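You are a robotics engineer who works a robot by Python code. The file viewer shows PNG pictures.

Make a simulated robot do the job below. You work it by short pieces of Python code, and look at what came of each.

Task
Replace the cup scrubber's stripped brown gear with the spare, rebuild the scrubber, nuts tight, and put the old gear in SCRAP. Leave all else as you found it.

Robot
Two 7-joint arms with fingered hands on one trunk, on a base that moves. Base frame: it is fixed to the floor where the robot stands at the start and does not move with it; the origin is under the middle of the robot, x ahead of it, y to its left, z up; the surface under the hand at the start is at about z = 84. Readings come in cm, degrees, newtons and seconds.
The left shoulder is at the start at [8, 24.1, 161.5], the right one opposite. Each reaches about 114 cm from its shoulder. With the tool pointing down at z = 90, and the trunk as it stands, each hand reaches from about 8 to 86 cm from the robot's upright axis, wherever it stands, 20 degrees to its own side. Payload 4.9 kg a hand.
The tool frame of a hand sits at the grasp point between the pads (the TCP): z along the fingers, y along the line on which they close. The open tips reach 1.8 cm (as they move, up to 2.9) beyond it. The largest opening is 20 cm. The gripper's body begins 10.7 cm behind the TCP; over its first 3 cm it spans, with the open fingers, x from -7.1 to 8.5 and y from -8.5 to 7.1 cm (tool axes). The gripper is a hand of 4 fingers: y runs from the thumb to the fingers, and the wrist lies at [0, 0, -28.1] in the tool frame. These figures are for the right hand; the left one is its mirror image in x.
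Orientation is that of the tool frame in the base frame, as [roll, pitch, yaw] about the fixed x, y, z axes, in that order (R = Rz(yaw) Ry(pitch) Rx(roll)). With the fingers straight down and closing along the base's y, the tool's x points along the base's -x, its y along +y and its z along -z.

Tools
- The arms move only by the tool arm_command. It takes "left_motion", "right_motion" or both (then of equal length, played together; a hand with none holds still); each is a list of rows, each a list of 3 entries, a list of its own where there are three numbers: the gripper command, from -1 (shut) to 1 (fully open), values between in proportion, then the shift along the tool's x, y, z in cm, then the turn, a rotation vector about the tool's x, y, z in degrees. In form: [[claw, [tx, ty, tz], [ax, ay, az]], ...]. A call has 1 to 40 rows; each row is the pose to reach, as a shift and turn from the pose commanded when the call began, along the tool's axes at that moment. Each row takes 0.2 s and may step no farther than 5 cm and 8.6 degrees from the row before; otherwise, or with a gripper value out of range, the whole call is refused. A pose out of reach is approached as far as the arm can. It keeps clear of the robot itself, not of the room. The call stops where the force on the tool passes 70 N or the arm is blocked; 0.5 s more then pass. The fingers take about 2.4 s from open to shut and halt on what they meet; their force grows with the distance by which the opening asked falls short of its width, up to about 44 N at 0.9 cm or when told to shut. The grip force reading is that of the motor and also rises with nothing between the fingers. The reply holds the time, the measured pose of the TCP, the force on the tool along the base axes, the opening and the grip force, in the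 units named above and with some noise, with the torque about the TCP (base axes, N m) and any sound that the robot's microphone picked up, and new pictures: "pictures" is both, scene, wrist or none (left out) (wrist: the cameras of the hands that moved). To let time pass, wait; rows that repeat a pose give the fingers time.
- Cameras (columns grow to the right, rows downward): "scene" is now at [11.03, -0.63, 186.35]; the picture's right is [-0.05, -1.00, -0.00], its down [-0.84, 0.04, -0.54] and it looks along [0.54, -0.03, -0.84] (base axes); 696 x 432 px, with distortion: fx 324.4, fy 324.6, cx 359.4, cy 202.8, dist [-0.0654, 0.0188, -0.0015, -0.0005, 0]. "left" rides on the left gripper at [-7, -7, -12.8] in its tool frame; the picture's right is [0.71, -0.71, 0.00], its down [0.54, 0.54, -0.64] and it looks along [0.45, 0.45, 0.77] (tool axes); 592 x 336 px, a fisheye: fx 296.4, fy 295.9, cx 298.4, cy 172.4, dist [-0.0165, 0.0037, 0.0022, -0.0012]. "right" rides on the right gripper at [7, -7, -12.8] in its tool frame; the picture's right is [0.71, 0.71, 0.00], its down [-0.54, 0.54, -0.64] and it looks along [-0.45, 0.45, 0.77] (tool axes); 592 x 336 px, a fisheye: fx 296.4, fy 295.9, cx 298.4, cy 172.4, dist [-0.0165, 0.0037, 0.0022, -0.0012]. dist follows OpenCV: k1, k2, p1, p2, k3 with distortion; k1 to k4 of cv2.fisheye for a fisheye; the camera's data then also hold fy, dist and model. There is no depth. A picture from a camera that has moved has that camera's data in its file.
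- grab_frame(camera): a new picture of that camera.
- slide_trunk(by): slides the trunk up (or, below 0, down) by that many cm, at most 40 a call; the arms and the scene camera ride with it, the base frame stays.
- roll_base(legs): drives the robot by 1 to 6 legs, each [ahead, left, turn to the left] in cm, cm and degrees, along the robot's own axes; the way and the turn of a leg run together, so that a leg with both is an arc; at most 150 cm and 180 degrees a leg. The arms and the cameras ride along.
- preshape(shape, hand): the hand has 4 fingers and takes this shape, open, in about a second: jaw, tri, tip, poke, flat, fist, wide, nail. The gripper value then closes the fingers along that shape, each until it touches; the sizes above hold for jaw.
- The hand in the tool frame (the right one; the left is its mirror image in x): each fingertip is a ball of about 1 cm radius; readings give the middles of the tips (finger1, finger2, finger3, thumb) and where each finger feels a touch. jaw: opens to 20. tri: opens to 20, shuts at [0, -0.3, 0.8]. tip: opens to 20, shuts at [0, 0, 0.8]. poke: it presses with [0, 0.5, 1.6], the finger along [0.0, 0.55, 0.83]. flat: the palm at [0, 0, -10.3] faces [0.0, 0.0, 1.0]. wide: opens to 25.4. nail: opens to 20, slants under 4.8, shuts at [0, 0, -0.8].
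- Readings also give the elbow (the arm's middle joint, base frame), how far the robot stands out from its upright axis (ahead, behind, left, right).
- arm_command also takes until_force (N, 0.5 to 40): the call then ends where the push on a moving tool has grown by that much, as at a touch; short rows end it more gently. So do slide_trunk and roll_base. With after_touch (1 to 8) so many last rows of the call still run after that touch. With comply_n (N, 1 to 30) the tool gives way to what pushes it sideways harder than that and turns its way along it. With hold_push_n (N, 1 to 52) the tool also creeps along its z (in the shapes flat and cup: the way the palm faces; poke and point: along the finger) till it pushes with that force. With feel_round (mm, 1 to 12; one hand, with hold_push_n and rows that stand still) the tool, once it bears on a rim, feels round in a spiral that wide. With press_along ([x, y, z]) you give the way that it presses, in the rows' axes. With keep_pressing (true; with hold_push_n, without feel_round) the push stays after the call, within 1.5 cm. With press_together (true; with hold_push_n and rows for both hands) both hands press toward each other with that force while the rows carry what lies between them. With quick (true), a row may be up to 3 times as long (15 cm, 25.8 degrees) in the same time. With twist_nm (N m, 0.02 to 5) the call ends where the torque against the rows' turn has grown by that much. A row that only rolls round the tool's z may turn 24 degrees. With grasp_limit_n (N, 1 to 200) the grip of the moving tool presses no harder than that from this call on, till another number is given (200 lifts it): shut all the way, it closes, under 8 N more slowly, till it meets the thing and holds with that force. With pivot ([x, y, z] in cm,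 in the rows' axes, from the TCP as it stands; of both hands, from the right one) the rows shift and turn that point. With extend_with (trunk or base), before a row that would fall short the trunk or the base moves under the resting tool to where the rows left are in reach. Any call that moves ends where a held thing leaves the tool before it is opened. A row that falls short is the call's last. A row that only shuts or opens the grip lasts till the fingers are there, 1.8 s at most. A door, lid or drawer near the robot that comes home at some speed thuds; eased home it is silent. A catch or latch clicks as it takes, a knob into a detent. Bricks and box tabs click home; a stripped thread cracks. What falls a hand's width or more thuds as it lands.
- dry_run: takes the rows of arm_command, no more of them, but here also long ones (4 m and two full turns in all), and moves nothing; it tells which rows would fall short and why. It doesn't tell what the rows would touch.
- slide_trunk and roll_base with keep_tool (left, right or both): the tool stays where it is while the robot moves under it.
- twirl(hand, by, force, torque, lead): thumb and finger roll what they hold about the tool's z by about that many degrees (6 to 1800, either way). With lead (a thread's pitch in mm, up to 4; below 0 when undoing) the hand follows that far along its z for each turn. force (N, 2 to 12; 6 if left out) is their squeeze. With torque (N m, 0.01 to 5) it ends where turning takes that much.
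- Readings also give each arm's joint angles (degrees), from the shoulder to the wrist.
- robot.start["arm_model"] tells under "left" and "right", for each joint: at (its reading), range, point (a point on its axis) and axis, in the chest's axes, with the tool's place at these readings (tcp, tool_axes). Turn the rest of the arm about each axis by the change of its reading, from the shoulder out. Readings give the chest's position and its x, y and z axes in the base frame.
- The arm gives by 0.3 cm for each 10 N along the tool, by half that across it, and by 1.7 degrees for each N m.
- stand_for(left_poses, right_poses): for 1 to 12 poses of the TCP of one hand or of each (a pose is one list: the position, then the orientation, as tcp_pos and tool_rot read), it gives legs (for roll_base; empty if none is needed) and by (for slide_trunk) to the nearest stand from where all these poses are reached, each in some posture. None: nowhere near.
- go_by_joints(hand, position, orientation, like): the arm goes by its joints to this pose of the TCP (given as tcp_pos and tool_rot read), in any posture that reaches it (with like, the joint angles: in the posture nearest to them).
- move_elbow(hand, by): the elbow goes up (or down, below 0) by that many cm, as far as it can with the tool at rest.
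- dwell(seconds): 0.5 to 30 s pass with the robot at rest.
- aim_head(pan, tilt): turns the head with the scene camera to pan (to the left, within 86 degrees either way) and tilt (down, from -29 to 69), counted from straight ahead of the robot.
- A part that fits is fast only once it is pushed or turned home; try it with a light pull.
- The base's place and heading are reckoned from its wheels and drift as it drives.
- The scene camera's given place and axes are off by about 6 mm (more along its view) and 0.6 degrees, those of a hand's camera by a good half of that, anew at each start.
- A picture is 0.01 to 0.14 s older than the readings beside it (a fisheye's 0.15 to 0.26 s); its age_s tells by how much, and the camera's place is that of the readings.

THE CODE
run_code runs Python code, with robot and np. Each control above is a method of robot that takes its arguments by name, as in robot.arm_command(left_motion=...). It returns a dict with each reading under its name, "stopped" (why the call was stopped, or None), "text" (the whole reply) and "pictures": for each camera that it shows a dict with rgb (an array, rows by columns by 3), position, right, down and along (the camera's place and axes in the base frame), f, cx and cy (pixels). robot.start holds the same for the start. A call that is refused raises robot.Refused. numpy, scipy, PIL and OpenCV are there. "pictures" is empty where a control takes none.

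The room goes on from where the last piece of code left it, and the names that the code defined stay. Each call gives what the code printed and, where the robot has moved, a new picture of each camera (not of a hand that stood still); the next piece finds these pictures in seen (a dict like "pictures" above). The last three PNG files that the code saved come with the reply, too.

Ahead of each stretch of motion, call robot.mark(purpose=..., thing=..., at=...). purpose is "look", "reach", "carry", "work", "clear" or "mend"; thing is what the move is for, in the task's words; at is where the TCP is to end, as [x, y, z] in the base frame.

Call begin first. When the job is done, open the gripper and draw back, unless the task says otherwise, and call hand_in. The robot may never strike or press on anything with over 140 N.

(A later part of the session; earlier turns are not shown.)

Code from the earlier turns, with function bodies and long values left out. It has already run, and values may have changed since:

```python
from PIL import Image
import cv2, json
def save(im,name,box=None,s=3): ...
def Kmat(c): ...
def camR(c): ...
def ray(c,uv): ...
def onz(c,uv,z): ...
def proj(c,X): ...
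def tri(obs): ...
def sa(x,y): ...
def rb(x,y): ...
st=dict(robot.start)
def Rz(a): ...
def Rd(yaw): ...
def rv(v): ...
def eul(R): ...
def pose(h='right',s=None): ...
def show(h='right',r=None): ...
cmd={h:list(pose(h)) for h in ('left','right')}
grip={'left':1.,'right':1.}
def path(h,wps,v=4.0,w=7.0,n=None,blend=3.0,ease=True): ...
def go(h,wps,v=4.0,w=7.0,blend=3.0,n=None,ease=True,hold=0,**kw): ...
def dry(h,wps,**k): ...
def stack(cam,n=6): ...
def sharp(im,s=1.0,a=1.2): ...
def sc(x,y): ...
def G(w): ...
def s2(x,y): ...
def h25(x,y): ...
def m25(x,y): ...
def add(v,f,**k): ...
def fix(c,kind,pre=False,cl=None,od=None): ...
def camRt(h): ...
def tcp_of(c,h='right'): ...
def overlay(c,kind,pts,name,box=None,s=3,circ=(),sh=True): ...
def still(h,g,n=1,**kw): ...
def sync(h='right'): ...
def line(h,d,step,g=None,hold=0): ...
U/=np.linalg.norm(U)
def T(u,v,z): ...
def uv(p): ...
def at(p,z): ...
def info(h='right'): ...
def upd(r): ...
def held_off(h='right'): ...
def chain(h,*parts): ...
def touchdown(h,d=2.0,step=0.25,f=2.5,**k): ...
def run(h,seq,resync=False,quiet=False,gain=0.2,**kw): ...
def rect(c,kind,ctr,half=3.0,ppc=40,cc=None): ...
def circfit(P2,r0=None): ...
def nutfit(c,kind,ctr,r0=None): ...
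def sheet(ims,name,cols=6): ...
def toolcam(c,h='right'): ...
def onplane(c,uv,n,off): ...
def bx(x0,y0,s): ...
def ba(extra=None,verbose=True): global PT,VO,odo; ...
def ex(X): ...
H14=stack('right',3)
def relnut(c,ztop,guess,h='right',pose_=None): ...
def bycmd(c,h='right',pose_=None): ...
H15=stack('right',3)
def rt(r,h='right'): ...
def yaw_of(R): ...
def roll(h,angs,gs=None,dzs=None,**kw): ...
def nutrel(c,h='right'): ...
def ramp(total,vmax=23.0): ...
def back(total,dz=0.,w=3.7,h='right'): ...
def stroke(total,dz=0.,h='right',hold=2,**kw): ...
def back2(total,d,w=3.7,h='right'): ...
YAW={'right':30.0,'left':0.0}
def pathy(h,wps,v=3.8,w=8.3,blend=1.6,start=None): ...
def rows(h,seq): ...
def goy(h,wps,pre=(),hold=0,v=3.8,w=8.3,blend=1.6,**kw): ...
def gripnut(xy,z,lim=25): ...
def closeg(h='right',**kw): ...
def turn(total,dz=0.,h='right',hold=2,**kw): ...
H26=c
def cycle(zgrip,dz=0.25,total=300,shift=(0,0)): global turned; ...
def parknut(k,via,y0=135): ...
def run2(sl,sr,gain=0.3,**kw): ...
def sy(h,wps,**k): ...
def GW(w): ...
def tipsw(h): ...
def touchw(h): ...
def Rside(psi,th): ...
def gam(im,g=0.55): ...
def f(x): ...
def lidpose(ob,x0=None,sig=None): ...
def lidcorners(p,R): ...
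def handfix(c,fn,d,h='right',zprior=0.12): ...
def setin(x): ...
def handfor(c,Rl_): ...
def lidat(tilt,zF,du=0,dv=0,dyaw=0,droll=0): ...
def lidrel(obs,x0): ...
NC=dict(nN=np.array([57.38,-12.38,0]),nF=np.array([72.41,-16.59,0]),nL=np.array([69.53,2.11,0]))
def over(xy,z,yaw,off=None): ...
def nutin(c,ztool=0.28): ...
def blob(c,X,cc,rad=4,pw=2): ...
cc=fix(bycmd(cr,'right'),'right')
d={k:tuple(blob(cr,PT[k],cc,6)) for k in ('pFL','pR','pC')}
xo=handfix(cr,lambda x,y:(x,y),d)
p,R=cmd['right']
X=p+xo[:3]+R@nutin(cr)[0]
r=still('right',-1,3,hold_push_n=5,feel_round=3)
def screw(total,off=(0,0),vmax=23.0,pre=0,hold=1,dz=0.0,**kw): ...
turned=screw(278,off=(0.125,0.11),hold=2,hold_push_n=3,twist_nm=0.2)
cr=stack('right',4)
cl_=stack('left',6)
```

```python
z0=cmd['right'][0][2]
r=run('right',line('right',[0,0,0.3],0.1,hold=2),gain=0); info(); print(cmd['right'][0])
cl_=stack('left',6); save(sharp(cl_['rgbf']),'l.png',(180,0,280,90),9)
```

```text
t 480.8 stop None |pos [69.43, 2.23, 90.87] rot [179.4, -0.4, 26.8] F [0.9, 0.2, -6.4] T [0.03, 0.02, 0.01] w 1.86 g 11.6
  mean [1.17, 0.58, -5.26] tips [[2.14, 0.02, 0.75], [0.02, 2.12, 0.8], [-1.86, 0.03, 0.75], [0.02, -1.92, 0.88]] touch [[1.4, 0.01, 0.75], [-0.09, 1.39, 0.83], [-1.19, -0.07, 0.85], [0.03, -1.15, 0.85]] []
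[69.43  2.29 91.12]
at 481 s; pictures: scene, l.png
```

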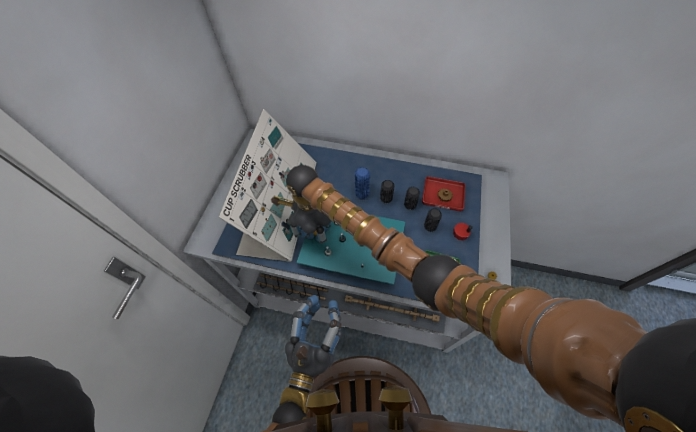

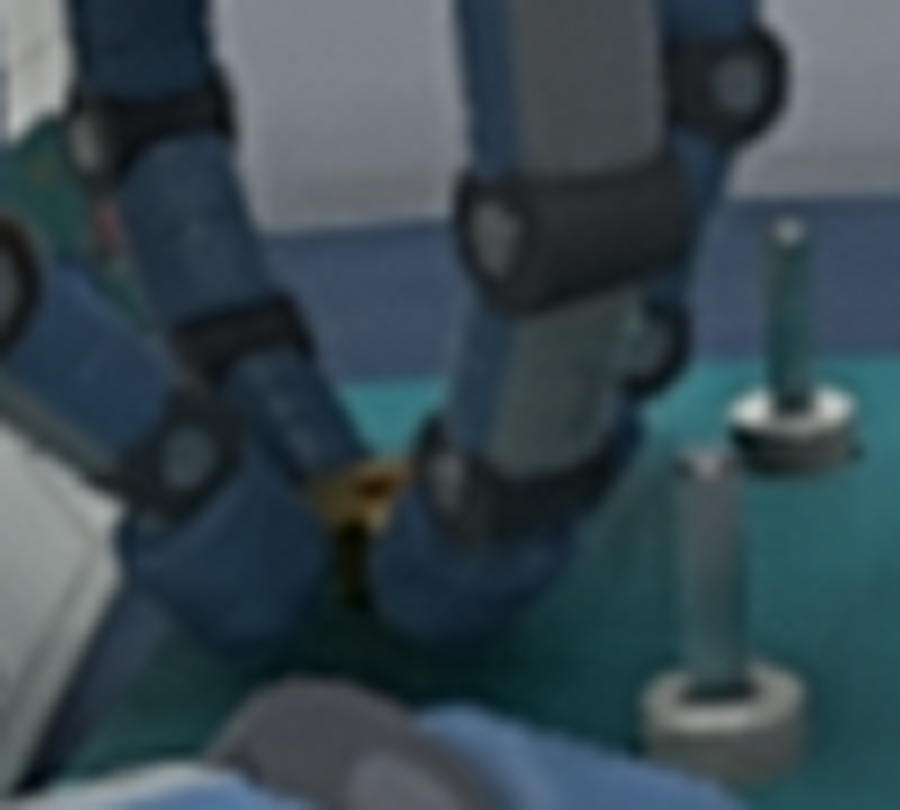

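```python
def rewind(total,z,w=3.6):
    p,R=cmd['right']; c=p+R@held_off(); d=at(c,z)-p
    back2(total,d,w); YAW['right']+=total
    still('right',-1,2,quiet=True,grasp_limit_n=12); o=held_off(); print('  regrip',cmd['right'][0],'off',o,'w',st['right_width'],'g',st['right_grasp_force'],'F',st.get('right_mean force'),'T',st['right_ft_torque']); return o
o=rewind(278,90.9)
turned+=screw(278,off=o,hold=1,dz=0.08,twist_nm=0.1); print(turned)
cr=stack('right',4); save(gam(sharp(cr['rgbf'])),'r.png',(240,100,360,220),7)
```

```text
regrip [69.6   2.26 90.9 ] off [0.   0.04 0.  ] w 2.17 g 11.9 F [0.05, 0.34, 0.53] T [-0.01, 0.01, 0.0]
t 490.2 stop None |pos [69.49, 2.31, 90.8] rot [179.6, 0.1, 26.3] F [-3.8, 0.9, -0.1] T [0.0, 0.04, 0.06] w 2.17 g 11.6
   turned 278 mean None off [ 0.   -0.02  0.  ] []
556
at 490 s; pictures: scene, right, r.png
```

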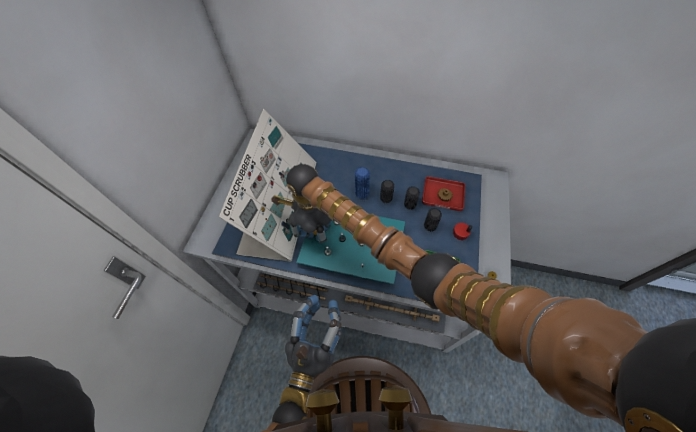

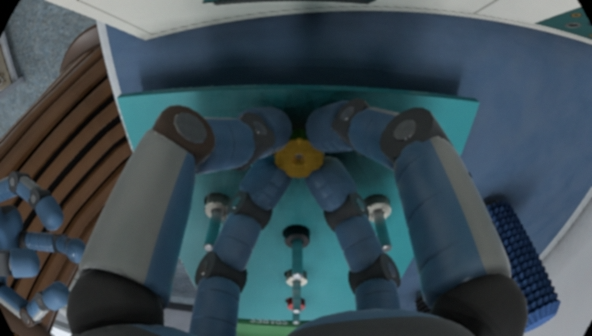

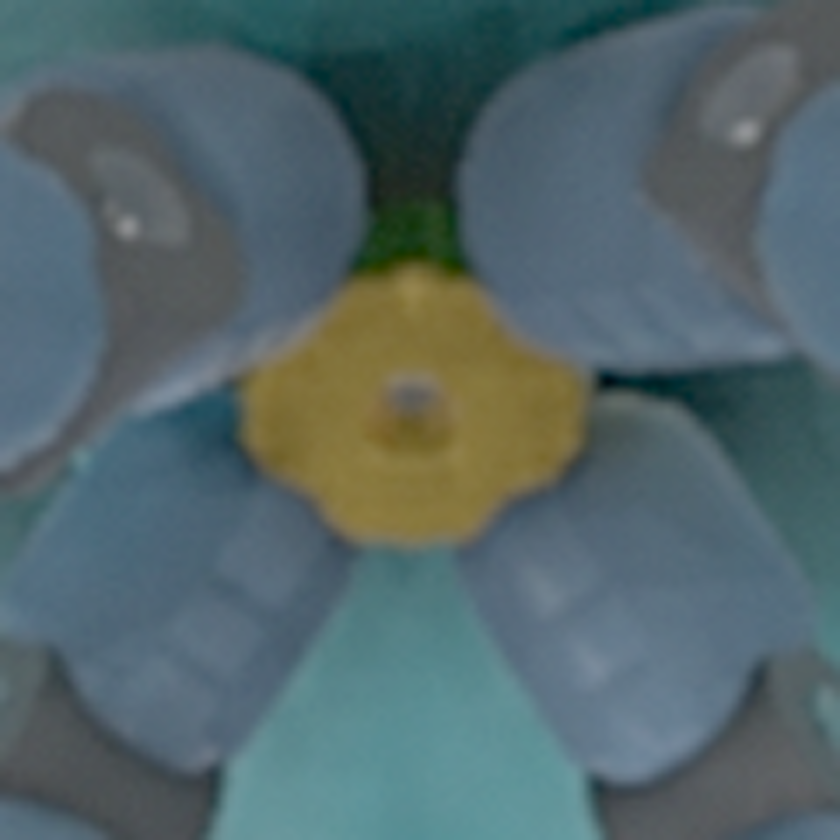

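```python
cs=stack('scene',6); overlay(cs,'scene',[PT[k] for k in ('cNL','cFL','cFR','cNR','pB','pR','pC','pFL','pNL','sF','sL','sN')],'s.png',(290,190,420,300),7)
cr=stack('right',3); overlay(cr,'right',[PT[k] for k in ('cNL','cFL','cFR','cNR','pB','pR','pC','pFL','pNL','sF','sL','sN')],'r.png',None,2.5)
r=robot.grab_frame(camera='right'); print(r['right_tool_rot'],r['right_ft_torque'],r['right_contact_force'],r['time'])
```

```text
Traceback (most recent call last):
  File "code124", line 3, in <module>
    r=robot.grab_frame(camera='right'); print(r['right_tool_rot'],r['right_ft_torque'],r['right_contact_force'],r['time'])
                                              ~^^^^^^^^^^^^^^^^^^
KeyError: 'right_tool_rot'
at 490 s; pictures: s.png, r.png
```

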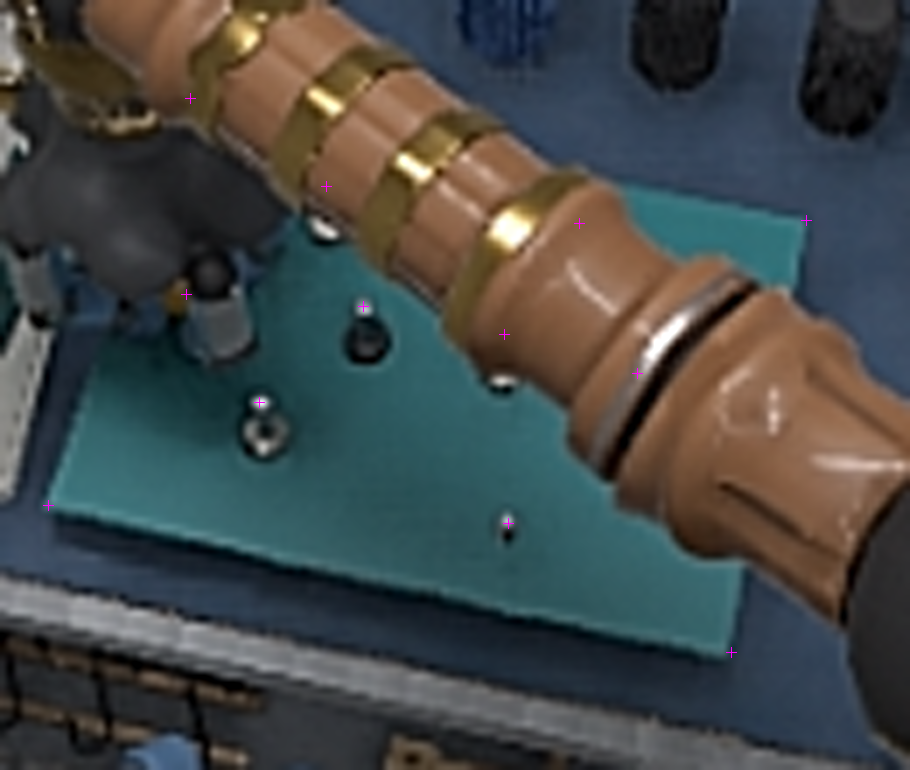

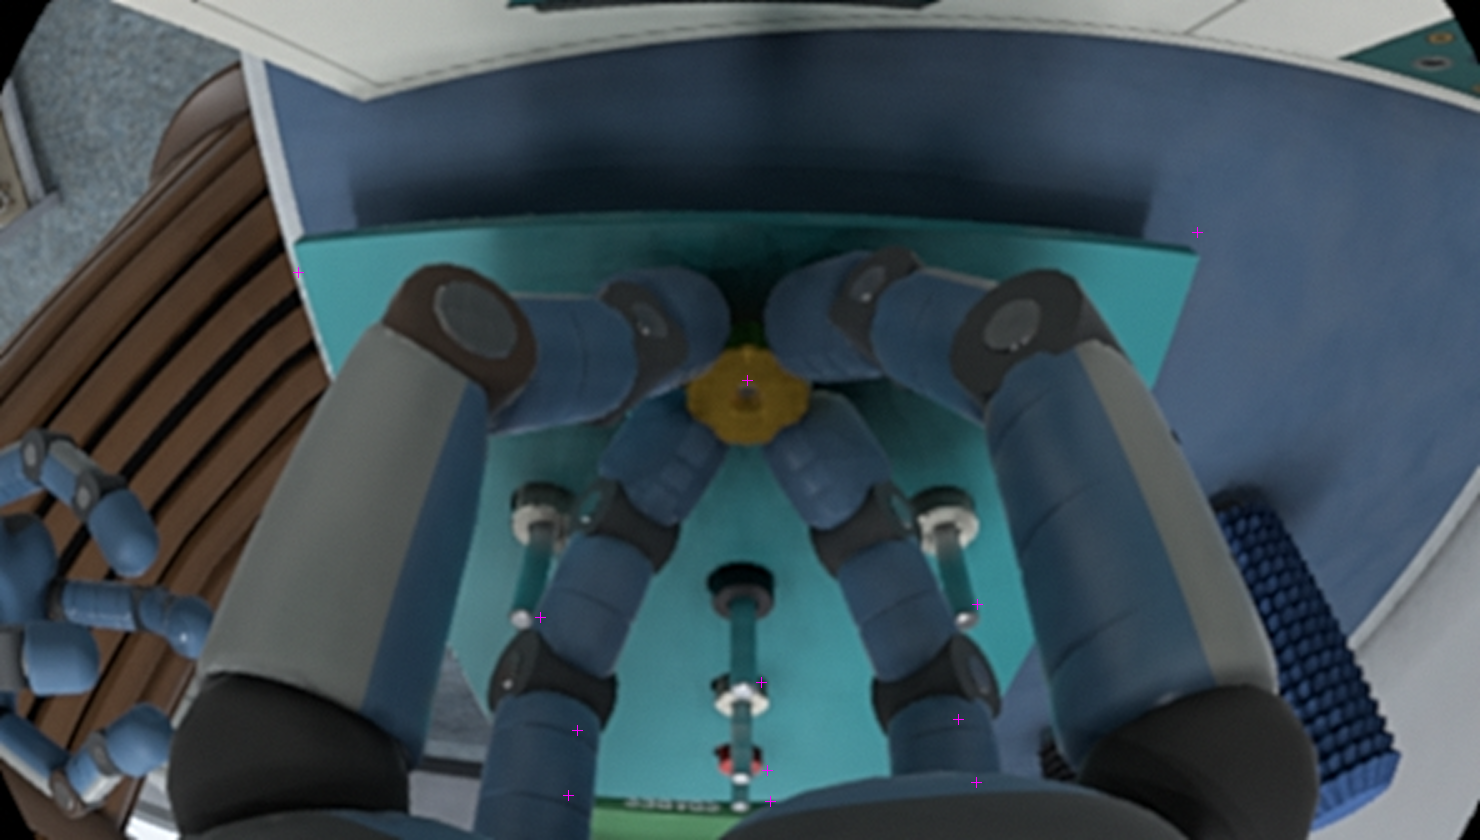

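```python
o=rewind(278,90.9)
an=screw(278,off=o,hold=2,dz=0.08,twist_nm=0.1); turned+=an; print(turned)
cr=stack('right',4); save(gam(sharp(cr['rgbf'])),'r.png',(240,100,360,220),7)
```

```text
regrip [69.54  2.29 90.9 ] off [0.04 0.05 0.  ] w 2.16 g 7.9 F [0.02, -0.57, 0.31] T [-0.01, -0.02, -0.04]
t 499.3 stop None |pos [69.52, 2.2, 90.77] rot [179.4, 0.0, 26.3] F [1.6, 3.2, 0.7] T [0.09, -0.03, 0.03] w 2.11 g 12.5
   turned 278 mean [1.44, 2.99, -0.1] off [-0.06  0.09  0.  ] []
834
at 499 s; pictures: scene, r.png
```

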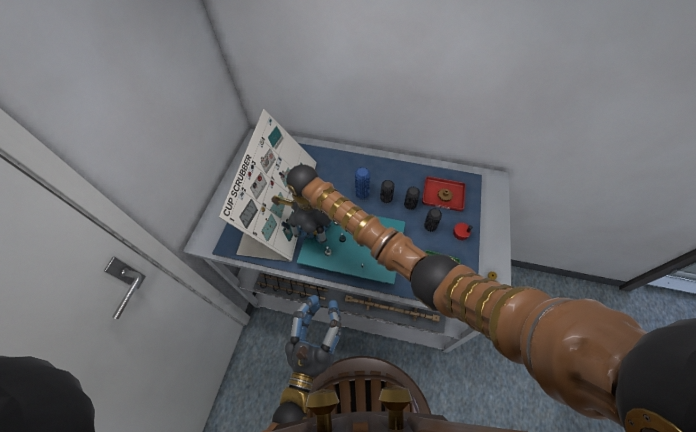

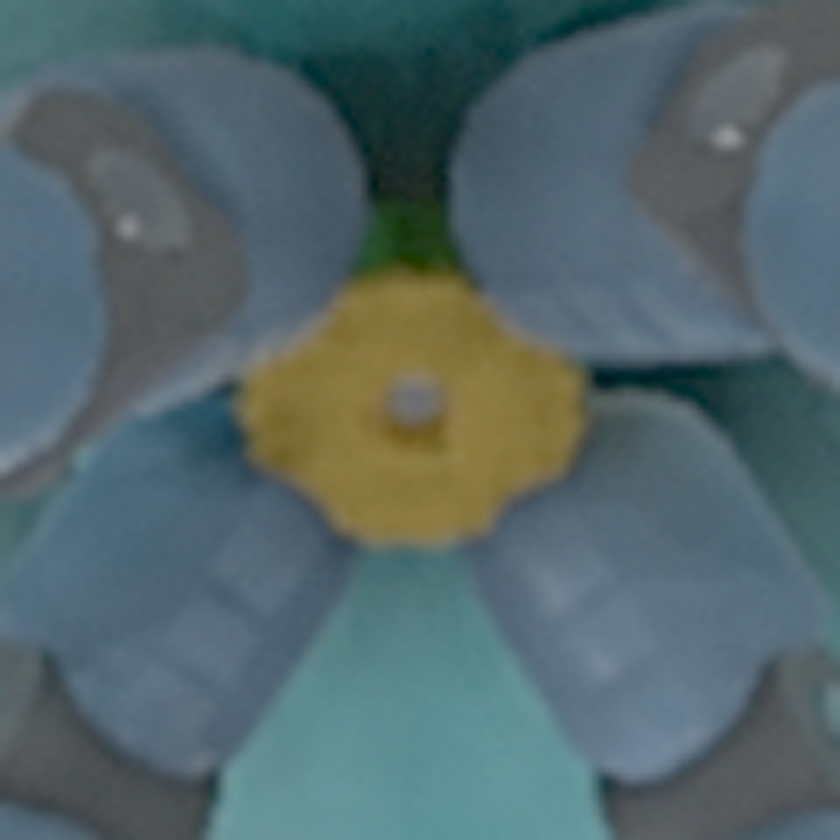

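```python
o=rewind(278,90.87)
an=screw(278,off=o,hold=2,dz=0.06,vmax=13,twist_nm=0.1); turned+=an; print(turned)
cr=stack('right',4); save(gam(sharp(cr['rgbf'])),'r.png',(240,100,360,220),7)
```

```text
regrip [69.45  2.14 90.87] off [-0.07 -0.24  0.  ] w 2.49 g 9.2 F [0.34, -0.12, 0.17] T [0.01, 0.0, -0.03]
t 510.5 stop None |pos [69.79, 2.07, 90.69] rot [179.5, -0.1, 26.7] F [-4.3, -1.1, -0.4] T [0.01, 0.04, 0.06] w 2.5 g 11.9
   turned 278 mean [-3.44, -1.83, 0.08] off [-0.07 -0.23  0.  ] []
1112
at 511 s; pictures: scene, right, r.png
```

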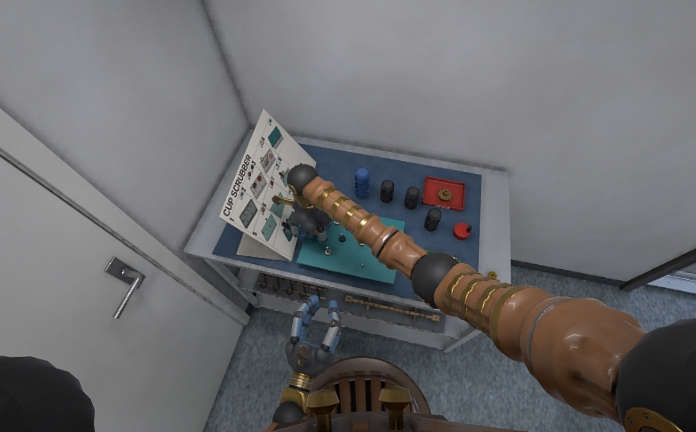

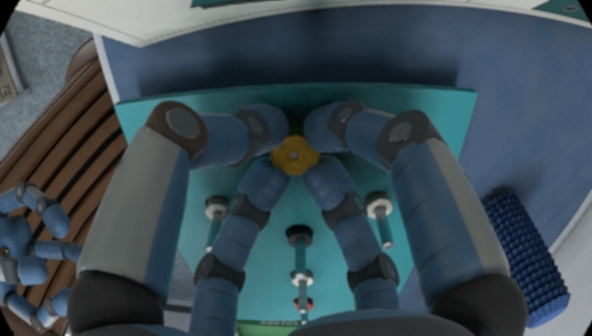

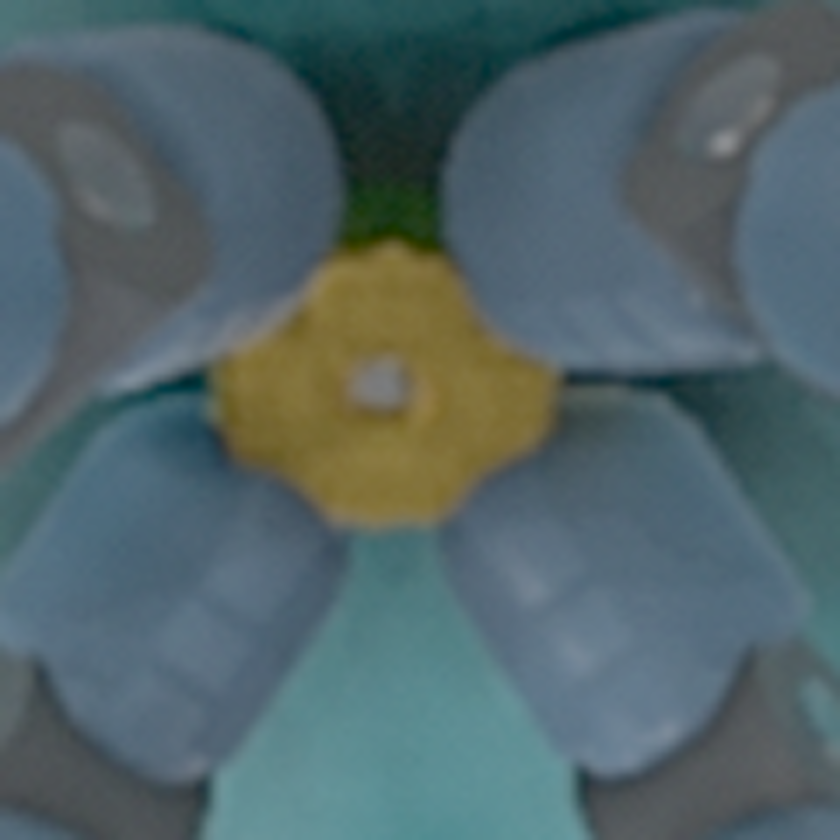

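```python
cands=[]
def scan(name,v,depth=0):
    if isinstance(v,dict):
        if 'rgb' in v and 'position' in v:
            if v['rgb'].shape[0]==336: cands.append((name,v))
        elif depth<2:
            for k,x in list(v.items()): scan(name+'.'+str(k),x,depth+1)
    elif isinstance(v,(list,tuple)) and depth<2 and len(v)<60:
        for i,x in enumerate(v): scan(name+'[%d]'%i,x,depth+1)
for k,v in list(globals().items()):
    if not k.startswith('__') and k!='cands': scan(k,v)
for n_,v in cands: print(n_,np.round(v['position'],1),np.round(v['along'],2))
```

```text
seen.right [ 72.8  11.4 103.5] [-0.2  -0.62 -0.76]
seen.left [ 32.    2.9 103.5] [ 0.7  -0.21 -0.68]
P.right [ 58.3 -36.7 119.4] [ 0.45  0.45 -0.77]
P.left [ 64.    7.4 115. ] [-0.45  0.46 -0.77]
L0 [ 64.    7.4 115. ] [-0.45  0.46 -0.77]
st.pictures.right [ 58.3 -36.7 119.4] [ 0.45  0.45 -0.77]
st.pictures.left [ 64.    7.4 115. ] [-0.45  0.46 -0.77]
r.pictures.right [ 72.6  11.6 103.6] [-0.2  -0.62 -0.76]
M1 [ 80.  -16.1 124.3] [ 0.16  0.83 -0.53]
H1 [ 65.8 -17.1 123.8] [ 0.17  0.62 -0.77]
views.R0[0] [ 58.3 -36.7 119.4] [ 0.45  0.45 -0.77]
views.M1[0] [ 80.  -16.1 124.3] [ 0.16  0.83 -0.53]
views.H1[0] [ 65.8 -17.1 123.8] [ 0.17  0.62 -0.77]
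views.H3[0] [ 84.5 -23.7 112.6] [ 0.17  0.62 -0.77]
views.H4[0] [ 84.4 -23.6 110.2] [ 0.17  0.62 -0.77]
views.H5[0] [ 71.2 -14.4 110.9] [ 0.16  0.62 -0.77]
views.H6[0] [ 63.  -22.3 110.7] [ 0.17  0.62 -0.77]
views.H8[0] [ 60.3 -11.1 110.7] [ 0.16  0.62 -0.77]
views.H10[0] [ 61.4 -28.1 104.4] [ 0.16  0.62 -0.77]
views.H13[0] [ 48.8 -17.5 112.6] [ 0.56  0.31 -0.76]
c [ 75.2 -47.3 101.1] [ 0.62  0.18 -0.77]
H2 [ 64.9 -16.3 114.9] [ 0.17  0.62 -0.77]
H3 [ 84.5 -23.7 112.6] [ 0.17  0.62 -0.77]
H4 [ 84.4 -23.6 110.2] [ 0.17  0.62 -0.77]
ch [ 54.2 -52.2 112.1] [ 0.17  0.62 -0.77]
cm [ 80.1 -16.2 124.6] [ 0.16  0.83 -0.53]
H5 [ 71.2 -14.4 110.9] [ 0.16  0.62 -0.77]
H6 [ 63.  -22.3 110.7] [ 0.17  0.62 -0.77]
H7 [ 78.6 -40.6 106. ] [ 0.17  0.62 -0.77]
H8 [ 60.3 -11.1 110.7] [ 0.16  0.62 -0.77]
H9 [ 69.4 -46.2 106.1] [ 0.17  0.62 -0.77]
H10 [ 61.4 -28.1 104.4] [ 0.16  0.62 -0.77]
H11 [ 61.4 -28.1 104.4] [ 0.17  0.62 -0.77]
H12 [ 66.6 -56.8  99.8] [ 0.17  0.62 -0.77]
HV.H3 [ 84.5 -23.7 112.6] [ 0.17  0.62 -0.77]
HV.H4 [ 84.4 -23.6 110.2] [ 0.17  0.62 -0.77]
HV.H5 [ 71.2 -14.4 110.9] [ 0.16  0.62 -0.77]
HV.H6 [ 63.  -22.3 110.7] [ 0.17  0.62 -0.77]
HV.H8 [ 60.3 -11.1 110.7] [ 0.16  0.62 -0.77]
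HV.H9 [ 69.4 -46.2 106.1] [ 0.17  0.62 -0.77]
HV.H10 [ 61.4 -28.1 104.4] [ 0.16  0.62 -0.77]
HV.H11 [ 61.4 -28.1 104.4] [ 0.17  0.62 -0.77]
H13 [ 48.8 -17.5 112.6] [ 0.56  0.31 -0.76]
tc [  6.9  -7.3 -13.1] [-0.45  0.45  0.77]
v_ [ 48.8 -17.5 112.6] [ 0.56  0.31 -0.76]
H14 [ 48.8 -17.4 104.5] [ 0.56  0.31 -0.76]
H15 [ 48.8 -17.5 104. ] [ 0.56  0.31 -0.77]
H16 [ 53.4 -21.3 105.1] [ 0.25  0.59 -0.76]
H17 [ 53.6 -21.7 108.8] [ 0.24  0.59 -0.77]
H18 [ 58.4  -2.6 104. ] [-0.06 -0.64 -0.77]
H19 [ 58.3  -2.7 103.8] [-0.06 -0.64 -0.77]
H20 [ 53.   -3.6 103.9] [ 0.29 -0.57 -0.76]
H21 [ 67.1 -14.6 103.7] [-0.63  0.14 -0.77]
H22 [ 67.4 -13.1 103.9] [-0.65  0.03 -0.76]
H23 [ 67.5 -12.9 104.2] [-0.65  0.03 -0.76]
H24 [ 67.3 -13.  105. ] [-0.65  0.03 -0.76]
H25 [ 44.7 -60.6 101. ] [ 0.16  0.62 -0.77]
H26 [ 77.5  -8.1 104. ] [-0.32 -0.56 -0.76]
L1 [ 58.5 -15.6 106.8] [ 0.51  0.39 -0.77]
H27 [ 54.3 -52.3 111.9] [ 0.17  0.62 -0.77]
cc [ 79.4   0.5 105. ] [-0.63  0.11 -0.77]
L2 [ 59.  -15.8 102.7] [ 0.51  0.39 -0.77]
H28 [ 54.4 -52.3 111.8] [ 0.17  0.62 -0.77]
H29 [ 54.5 -52.3 111.8] [ 0.17  0.62 -0.77]
L3 [ 55.7 -21.2 100. ] [ 0.6   0.44 -0.67]
H30 [ 54.5 -52.3 111.8] [ 0.17  0.62 -0.77]
L4 [ 56.1 -22.1 101. ] [ 0.6   0.44 -0.67]
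H31 [ 54.4 -52.4 111.8] [ 0.17  0.62 -0.77]
L5 [ 58.3 -15.4 104.4] [ 0.53  0.36 -0.77]
H32 [ 54.4 -52.3 111.8] [ 0.17  0.62 -0.77]
L6 [ 58.1 -15.3 101.8] [ 0.53  0.36 -0.77]
H33 [ 54.4 -52.2 111.8] [ 0.17  0.62 -0.77]
L7 [ 58.2 -15.2 103.3] [ 0.54  0.35 -0.77]
H34 [ 54.4 -52.2 111.8] [ 0.17  0.62 -0.77]
L8 [ 56.1 -20.   99. ] [ 0.59  0.4  -0.7 ]
L9 [ 56.  -20.1  99.9] [ 0.59  0.4  -0.7 ]
H35 [ 54.4 -52.2 111.9] [ 0.17  0.62 -0.77]
L10 [ 40.9  -2.4 102.5] [ 0.62 -0.17 -0.77]
L11 [ 44.4  -3.6 101.2] [ 0.62 -0.17 -0.77]
H36 [ 54.4 -52.2 111.8] [ 0.17  0.62 -0.77]
L12 [ 44.6  -3.5 102.3] [ 0.62 -0.17 -0.77]
L13 [ 46.8  -4.2 103.8] [ 0.61 -0.17 -0.77]
L14 [ 47.   -4.3 103.9] [ 0.62 -0.17 -0.76]
L15 [ 44.4  -3.5 101.5] [ 0.75 -0.21 -0.63]
H37 [ 54.4 -52.3 111.9] [ 0.17  0.62 -0.77]
L16 [ 43.6  -3.3 101.3] [ 0.82 -0.23 -0.52]
H38 [ 54.5 -52.3 111.9] [ 0.17  0.62 -0.77]
LO[0][0] [ 40.9  -2.4 102.5] [ 0.62 -0.17 -0.77]
LO[1][0] [ 44.4  -3.6 101.2] [ 0.62 -0.17 -0.77]
LO[2][0] [ 58.5 -15.6 106.8] [ 0.51  0.39 -0.77]
LO[3][0] [ 58.3 -15.4 104.4] [ 0.53  0.36 -0.77]
LO[4][0] [ 46.8  -4.2 103.8] [ 0.61 -0.17 -0.77]
oL[0] [ 43.7  -3.3 101.3] [ 0.82 -0.24 -0.52]
oR[0] [ 54.3 -52.2 112.1] [ 0.17  0.62 -0.77]
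L17 [ 41.2  12.  105.8] [ 0.3  -0.73 -0.61]
c9 [ 69.3 -46.1 106.3] [ 0.17  0.62 -0.77]
cl_ [ 32.1   2.9 103.5] [ 0.7  -0.21 -0.68]
H39 [ 64.1  -7.4 106.4] [ 0.62  0.18 -0.76]
L18 [ 41.2  12.2 105.8] [ 0.31 -0.73 -0.61]
H40 [ 64.2  -7.6 102.3] [ 0.62  0.19 -0.76]
H41 [ 64.2  -7.7 102.3] [ 0.62  0.19 -0.76]
H42 [ 64.2  -7.7 103.6] [ 0.62  0.19 -0.77]
H43 [ 75.1 -47.2 102.8] [ 0.62  0.18 -0.77]
H44 [ 44.3 -39.4 104.6] [ 0.62  0.19 -0.77]
H45 [ 44.4 -39.2 101.4] [ 0.62  0.19 -0.77]
H46 [ 64.4  -7.7 109.6] [ 0.62  0.19 -0.77]
L19 [ 41.2  12.  105.8] [ 0.31 -0.73 -0.61]
tcam [  7.1  -7.  -13. ] [-0.45  0.45  0.77]
cr [ 72.8  11.4 103.5] [-0.2  -0.62 -0.76]
crf [ 64.  -33.4 120. ] [ 0.17  0.62 -0.77]
ob[1][0] [ 64.  -33.4 120. ] [ 0.17  0.62 -0.77]
clf [ 45.2  -5.3 102.9] [ 0.73 -0.11 -0.68]
at 511 s; pictures: none, as the robot has not moved
```

```python
tiles=[]
for c_ in (H14,H15,H26,cr):
    im=c_['rgbf'] if 'rgbf' in c_ else c_['rgb'].astype(np.float32)
    tiles.append(cv2.resize(np.ascontiguousarray(gam(sharp(im))[120:190,262:332]),None,fx=6,fy=6,interpolation=cv2.INTER_CUBIC))
Image.fromarray(np.vstack([np.hstack(tiles[:2]),np.hstack(tiles[2:])]).astype(np.uint8)).save('o.png')
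cl_=stack('left',6); save(sharp(cl_['rgbf']),'l.png',(180,0,280,90),9)
```

```text
at 511 s; pictures: o.png, l.png
```

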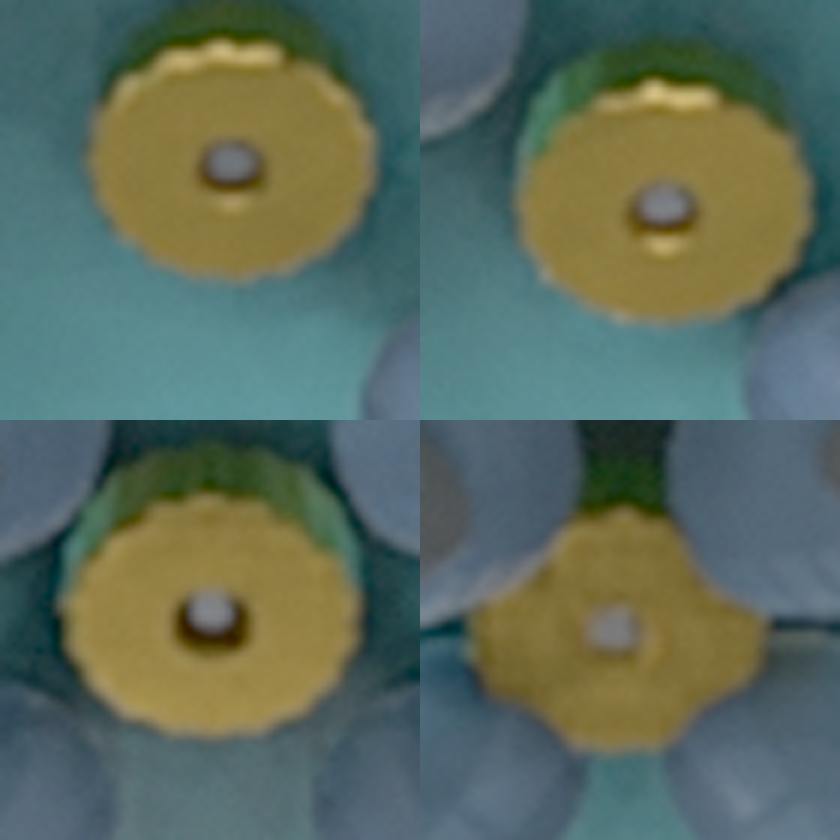

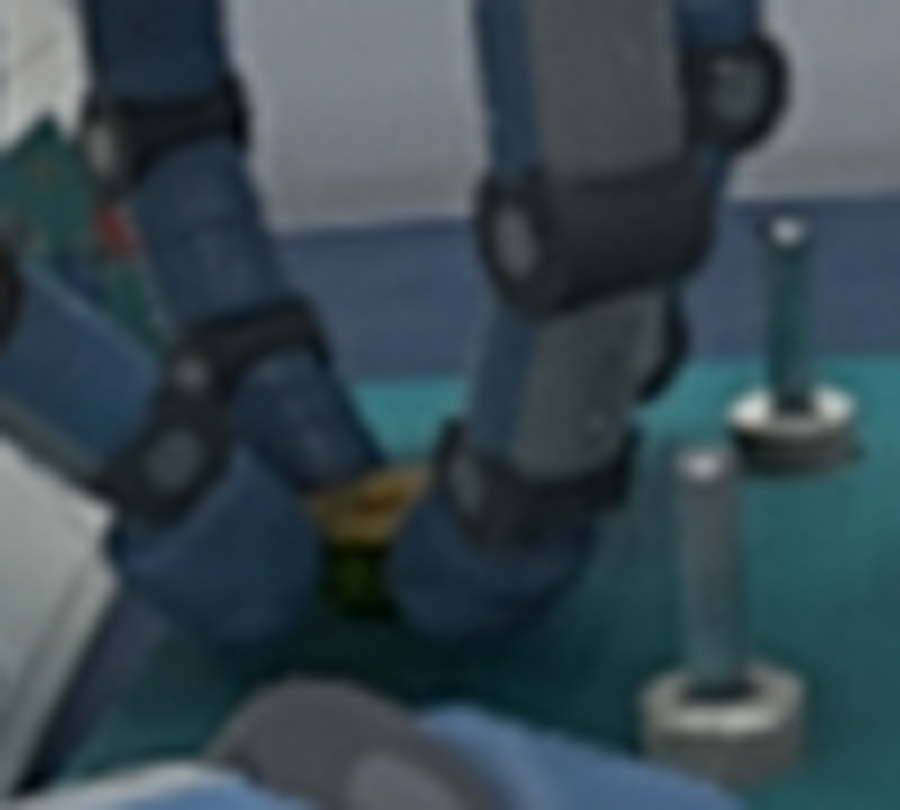

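```python
def rewind(total,c,w=3.6):
    p,R=cmd['right']; d=np.array(c)-p
    back2(total,d,w); YAW['right']+=total
    still('right',-1,3,quiet=True,grasp_limit_n=12); o=held_off(); print('  regrip',cmd['right'][0],'off',o,'->',cmd['right'][0]+cmd['right'][1]@o,'w',st['right_width'],'g',st['right_grasp_force'],'F',st.get('right_mean force'),'T',st['right_ft_torque']); return o
o=rewind(180,[69.6,2.24,90.85])
ca=stack('right',3)
an=screw(180,off=o,hold=3,dz=0.03,vmax=7,twist_nm=0.12); turned+=an; print(turned)
cr=stack('right',4)
def pair(*cs_,name='o.png'):
    t=[cv2.resize(np.ascontiguousarray(gam(sharp(c_['rgbf']))[120:190,262:332]),None,fx=7,fy=7,interpolation=cv2.INTER_CUBIC) for c_ in cs_]
    Image.fromarray(np.hstack(t).astype(np.uint8)).save(name)
pair(ca,cr)
```

```text
regrip [69.6   2.24 90.85] off [-0.02  0.08  0.  ] -> [69.58  2.32 90.85] w 2.06 g 8.5 F [0.18, -0.7, 0.3] T [-0.04, 0.03, -0.03]
t 518.4 stop stopped in row 10 (right hand): the torque grew by the amount asked; the commanded pose is now the measured one |pos [69.55, 2.09, 90.81] rot [-179.8, 0.4, 147.7] F [-0.6, -0.7, -0.1] T [-0.02, 0.02, 0.11] w 2.03 g 11.4
   turned 59.1 mean None off [-0.02  0.09  0.  ] []
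1171.1007806447672
at 518 s; pictures: scene, right, o.png
```

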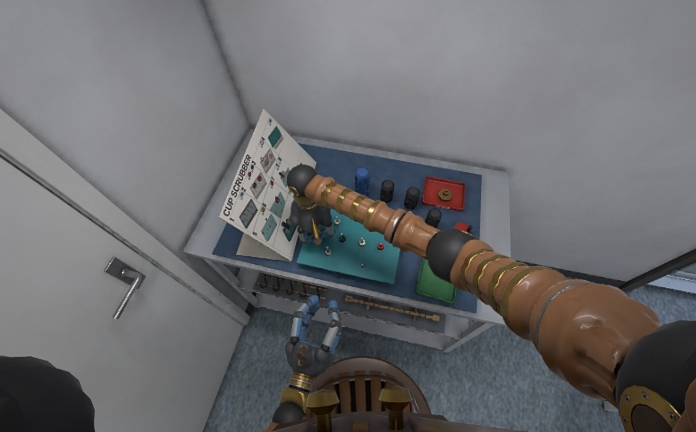

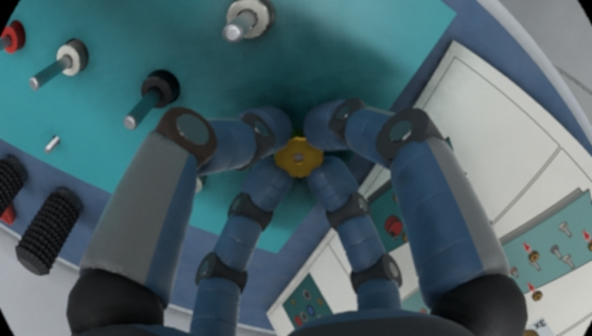

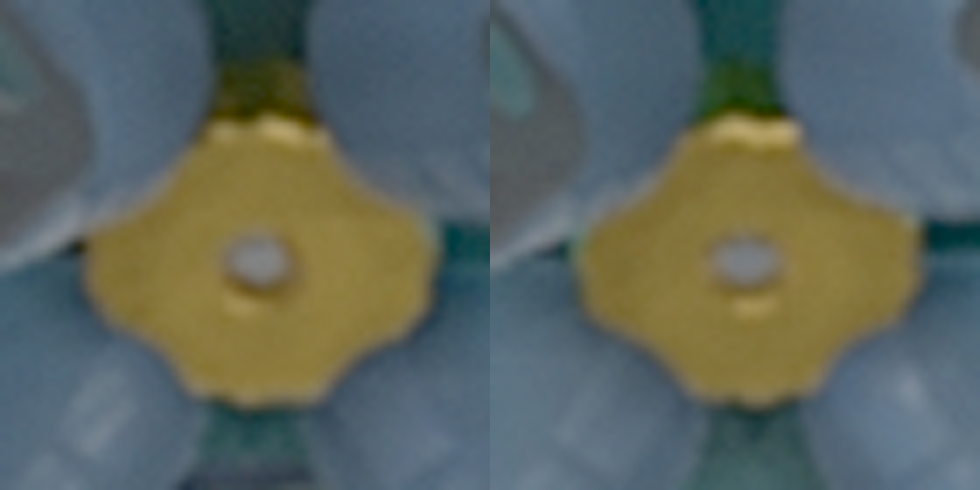

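```python
an=screw(30,off=(0,0),hold=2,vmax=3,twist_nm=0.08); turned+=an
cb=stack('right',4); pair(ca,cr,cb); print(st['right_touch'])
```

```text
t 519.7 stop stopped in row 4 (right hand): the torque grew by the amount asked; the commanded pose is now the measured one |pos [69.55, 2.08, 90.8] rot [-180.0, 0.3, 141.3] F [0.1, 0.0, -0.4] T [0.0, 0.07, 0.17] w 2.02 g 11.8
   turned 6.4 mean None off [-0.02  0.09  0.  ] []
[[1.31, -0.08, 0.75], [0.0, 1.49, 0.7], [-1.33, -0.01, 0.78], [0.02, -1.14, 0.84]]
at 520 s; pictures: scene, right, o.png
```

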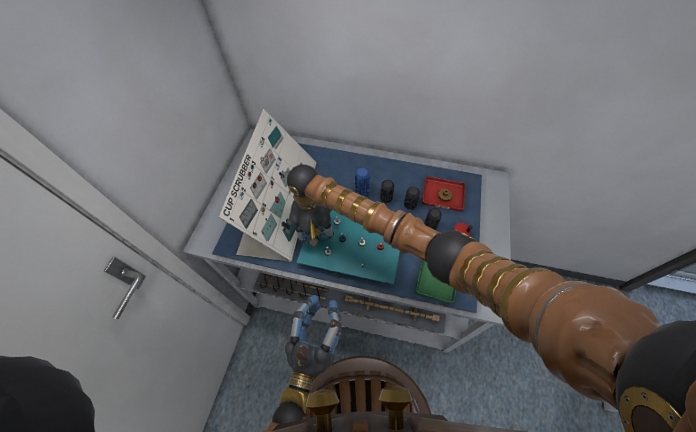

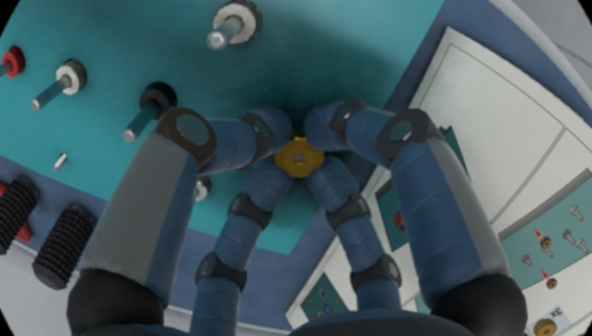

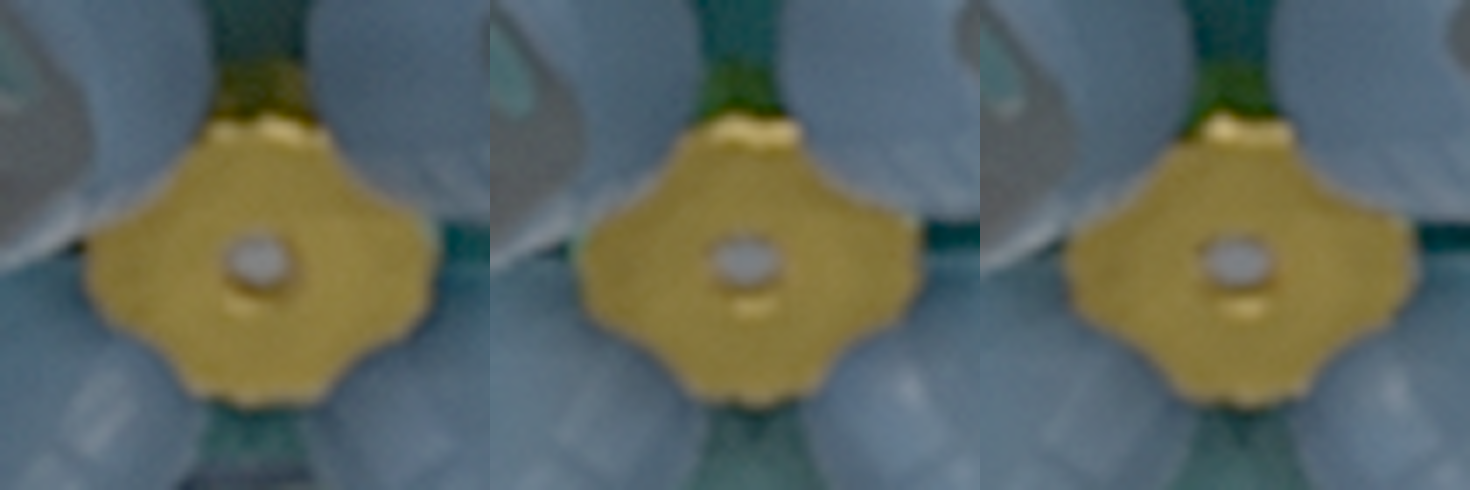

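```python
def leave_to_nut(n):
    sync('right'); p,R=cmd['right']; y=YAW['right']
    robot.mark(purpose='reach',thing='nut',at=at(n,85.95).round(1).tolist())
    pre=[(p,R,G(3.6)),(p+[0,0,0.1],R,G(3.6))]
    r=goy('right',[(at(p,94),y,G(3.8)),(at(p,98.5)+3*U,y+(29.2-y)*0.1,G(3.8)),(at(n,98)-7*U,29.2,G(4.1)),(at(n,92),29.2,G(4.1)),(at(n,87.4),29.2,G(4.1))],pre=pre,hold=2,blend=2.0)
    c=stack('right',4); o,im=relnut(c,85.68,n); print('nut',o,'cmd',cmd['right'][0]); save(sharp(c['rgbf']),'r.png',(220,80,380,220),6)
    return o[0]
def take_nut(n):
    R1=cmd['right'][1]; g=G(4.0)
    seq=[(at(n,z),R1,g) for z in (86.9,86.45,86.15,86.0)]
    r=run('right',seq,until_force=3,gain=0)
    closeg(grasp_limit_n=12); info(); c=stack('right',3); print(nutin(c)); return held_off()
YAW['right']=-38.7
n=leave_to_nut(np.array([52.95,-53.95,0]))
```

```text
resid [-0.31  0.19 -0.24] cam [-0.45  0.35 -0.07]
t 526.3 stop None |pos [52.64, -53.76, 87.16] rot [180.0, 0.1, -151.2] F [0.6, -0.8, 0.2] T [0.01, -0.02, -0.05] w 3.83 g 0.1
nut (array([ 53.52, -54.01,  85.68]), np.float64(1.4256394286032956), np.float64(0.023389453467753007)) cmd [ 52.87 -53.9   87.37]
at 526 s; pictures: scene, right, r.png
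```

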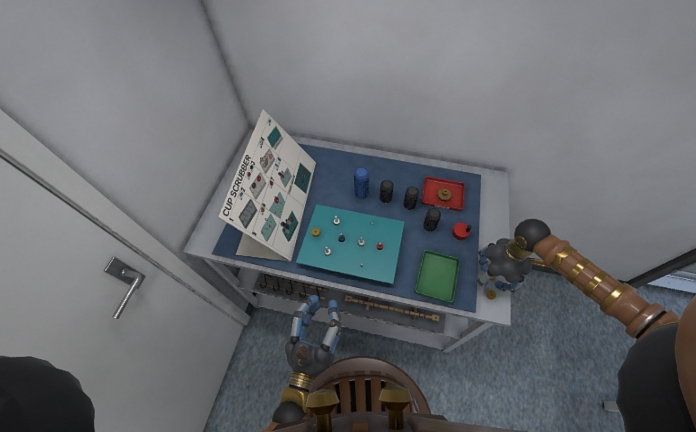

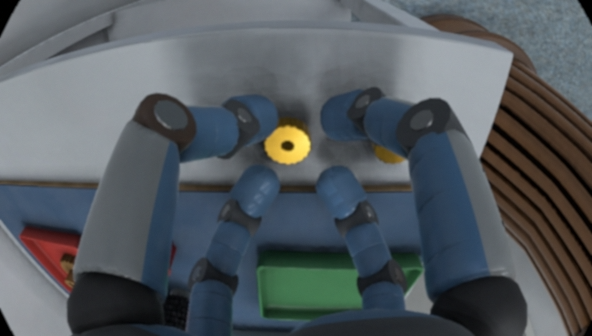

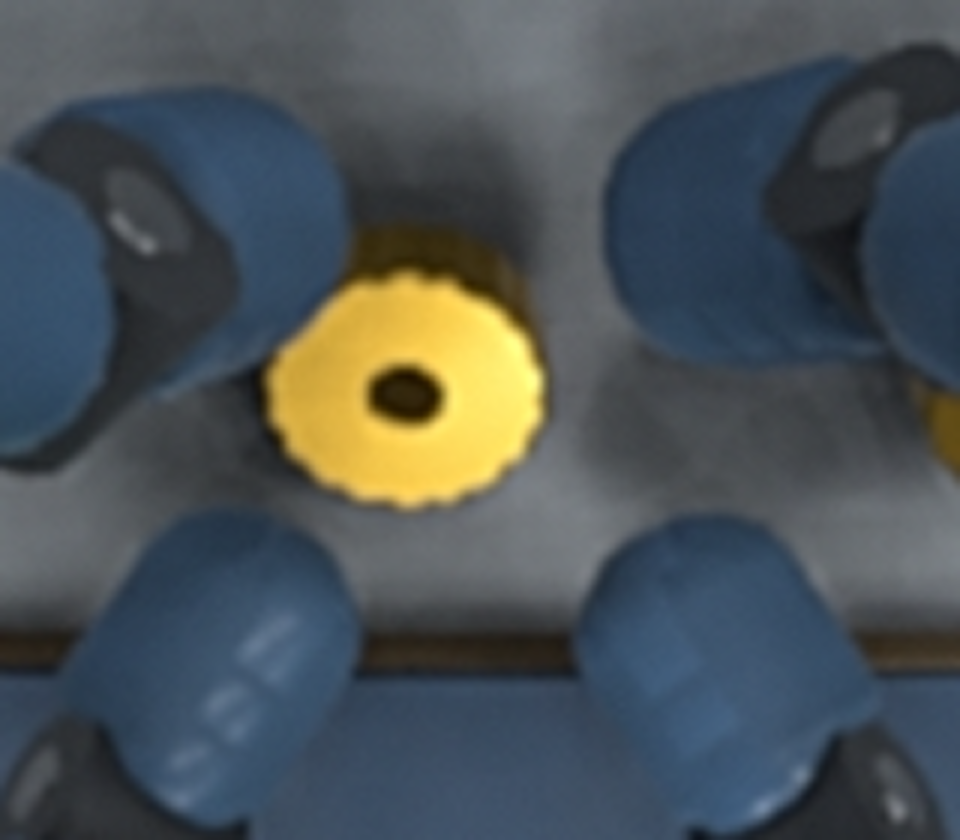

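```python
cmd['right']=[np.array([52.58,-53.70,87.24]),Rz(-0.35)@cmd['right'][1]]
n=cmd['right'][0]+[0.56,-0.2,0]; R1=Rd(29.2); g=G(4.0)
seq=[(at(n,z),R1,g) for z in (87.1,86.7,86.35,86.1,86.0)]
r=run('right',seq,until_force=3,gain=0)
closeg(grasp_limit_n=12); info(); c=stack('right',3); print(nutin(c)); NOFF=held_off()
def carry_nut(k,yaw=130):
    p=cmd['right'][0]; q=over(NC[k],95.0,yaw)
    robot.mark(purpose='carry',thing='nut',at=at(NC[k],90.85).round(1).tolist())
    d=(q-p)*[1,1,0]; d/=np.linalg.norm(d)
    r=goy('right',[(at(p,88.5),29.2,-1),(at(p,98)+7*d,45,-1),(at(q,98.5),yaw-3,-1),(q,yaw,-1)],hold=2,blend=2.0); info()
    c=stack('right',6); save(sharp(c['rgbf']),'r.png',None,2.5)
    overlay(bycmd(c,'right'),'right',[PT['s'+k[1]]],'o.png',(240,70,360,190),8); return c
if 1.7<st['right_width']<2.7 and np.linalg.norm(NOFF)<0.35: cr=carry_nut('nF')
```

```text
resid [0.05 0.09 0.02] cam [-0.2   0.15  0.21]
t 527.6 stop None |pos [53.19, -53.81, 86.02] rot [180.0, 0.1, -151.2] F [0.1, 0.7, 0.0] T [-0.02, 0.0, -0.02] w 3.83 g 0.1
  grip w 1.92 g 11.8 off(world) [-0.05  0.06  0.  ] F [0.0, 0.0, 0.41]
  mean [0.0, 0.0, 0.41] tips [[1.99, 0.0, 0.8], [-0.07, 2.14, 0.79], [-1.96, 0.04, 0.79], [0.0, -1.98, 0.79]] touch [[1.34, 0.02, 0.91], [-0.05, 1.4, 0.78], [-1.33, -0.05, 0.75], [-0.05, -1.25, 0.77]] []
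(array([0.03, 0.05, 0.28]), array([298.81, 158.69]))
  resid [-0.11 -0.02  0.21] cam [-0.22 -0.26  0.26]
t 532.9 stop None |pos [72.35, -16.55, 95.21] rot [179.8, -0.1, -50.2] F [-0.6, -0.3, 0.4] T [0.02, 0.01, 0.0] w 1.93 g 12.1
  mean [-0.06, 0.12, -0.54] tips [[1.9, 0.05, 0.75], [0.0, 2.05, 0.68], [-1.96, 0.04, 0.79], [0.0, -1.98, 0.79]] touch [[1.34, 0.01, 0.74], [-0.01, 1.39, 0.77], [-1.3, -0.03, 0.78], [0.0, -1.23, 0.84]] []
at 533 s; pictures: scene, right, r.png, o.png
```

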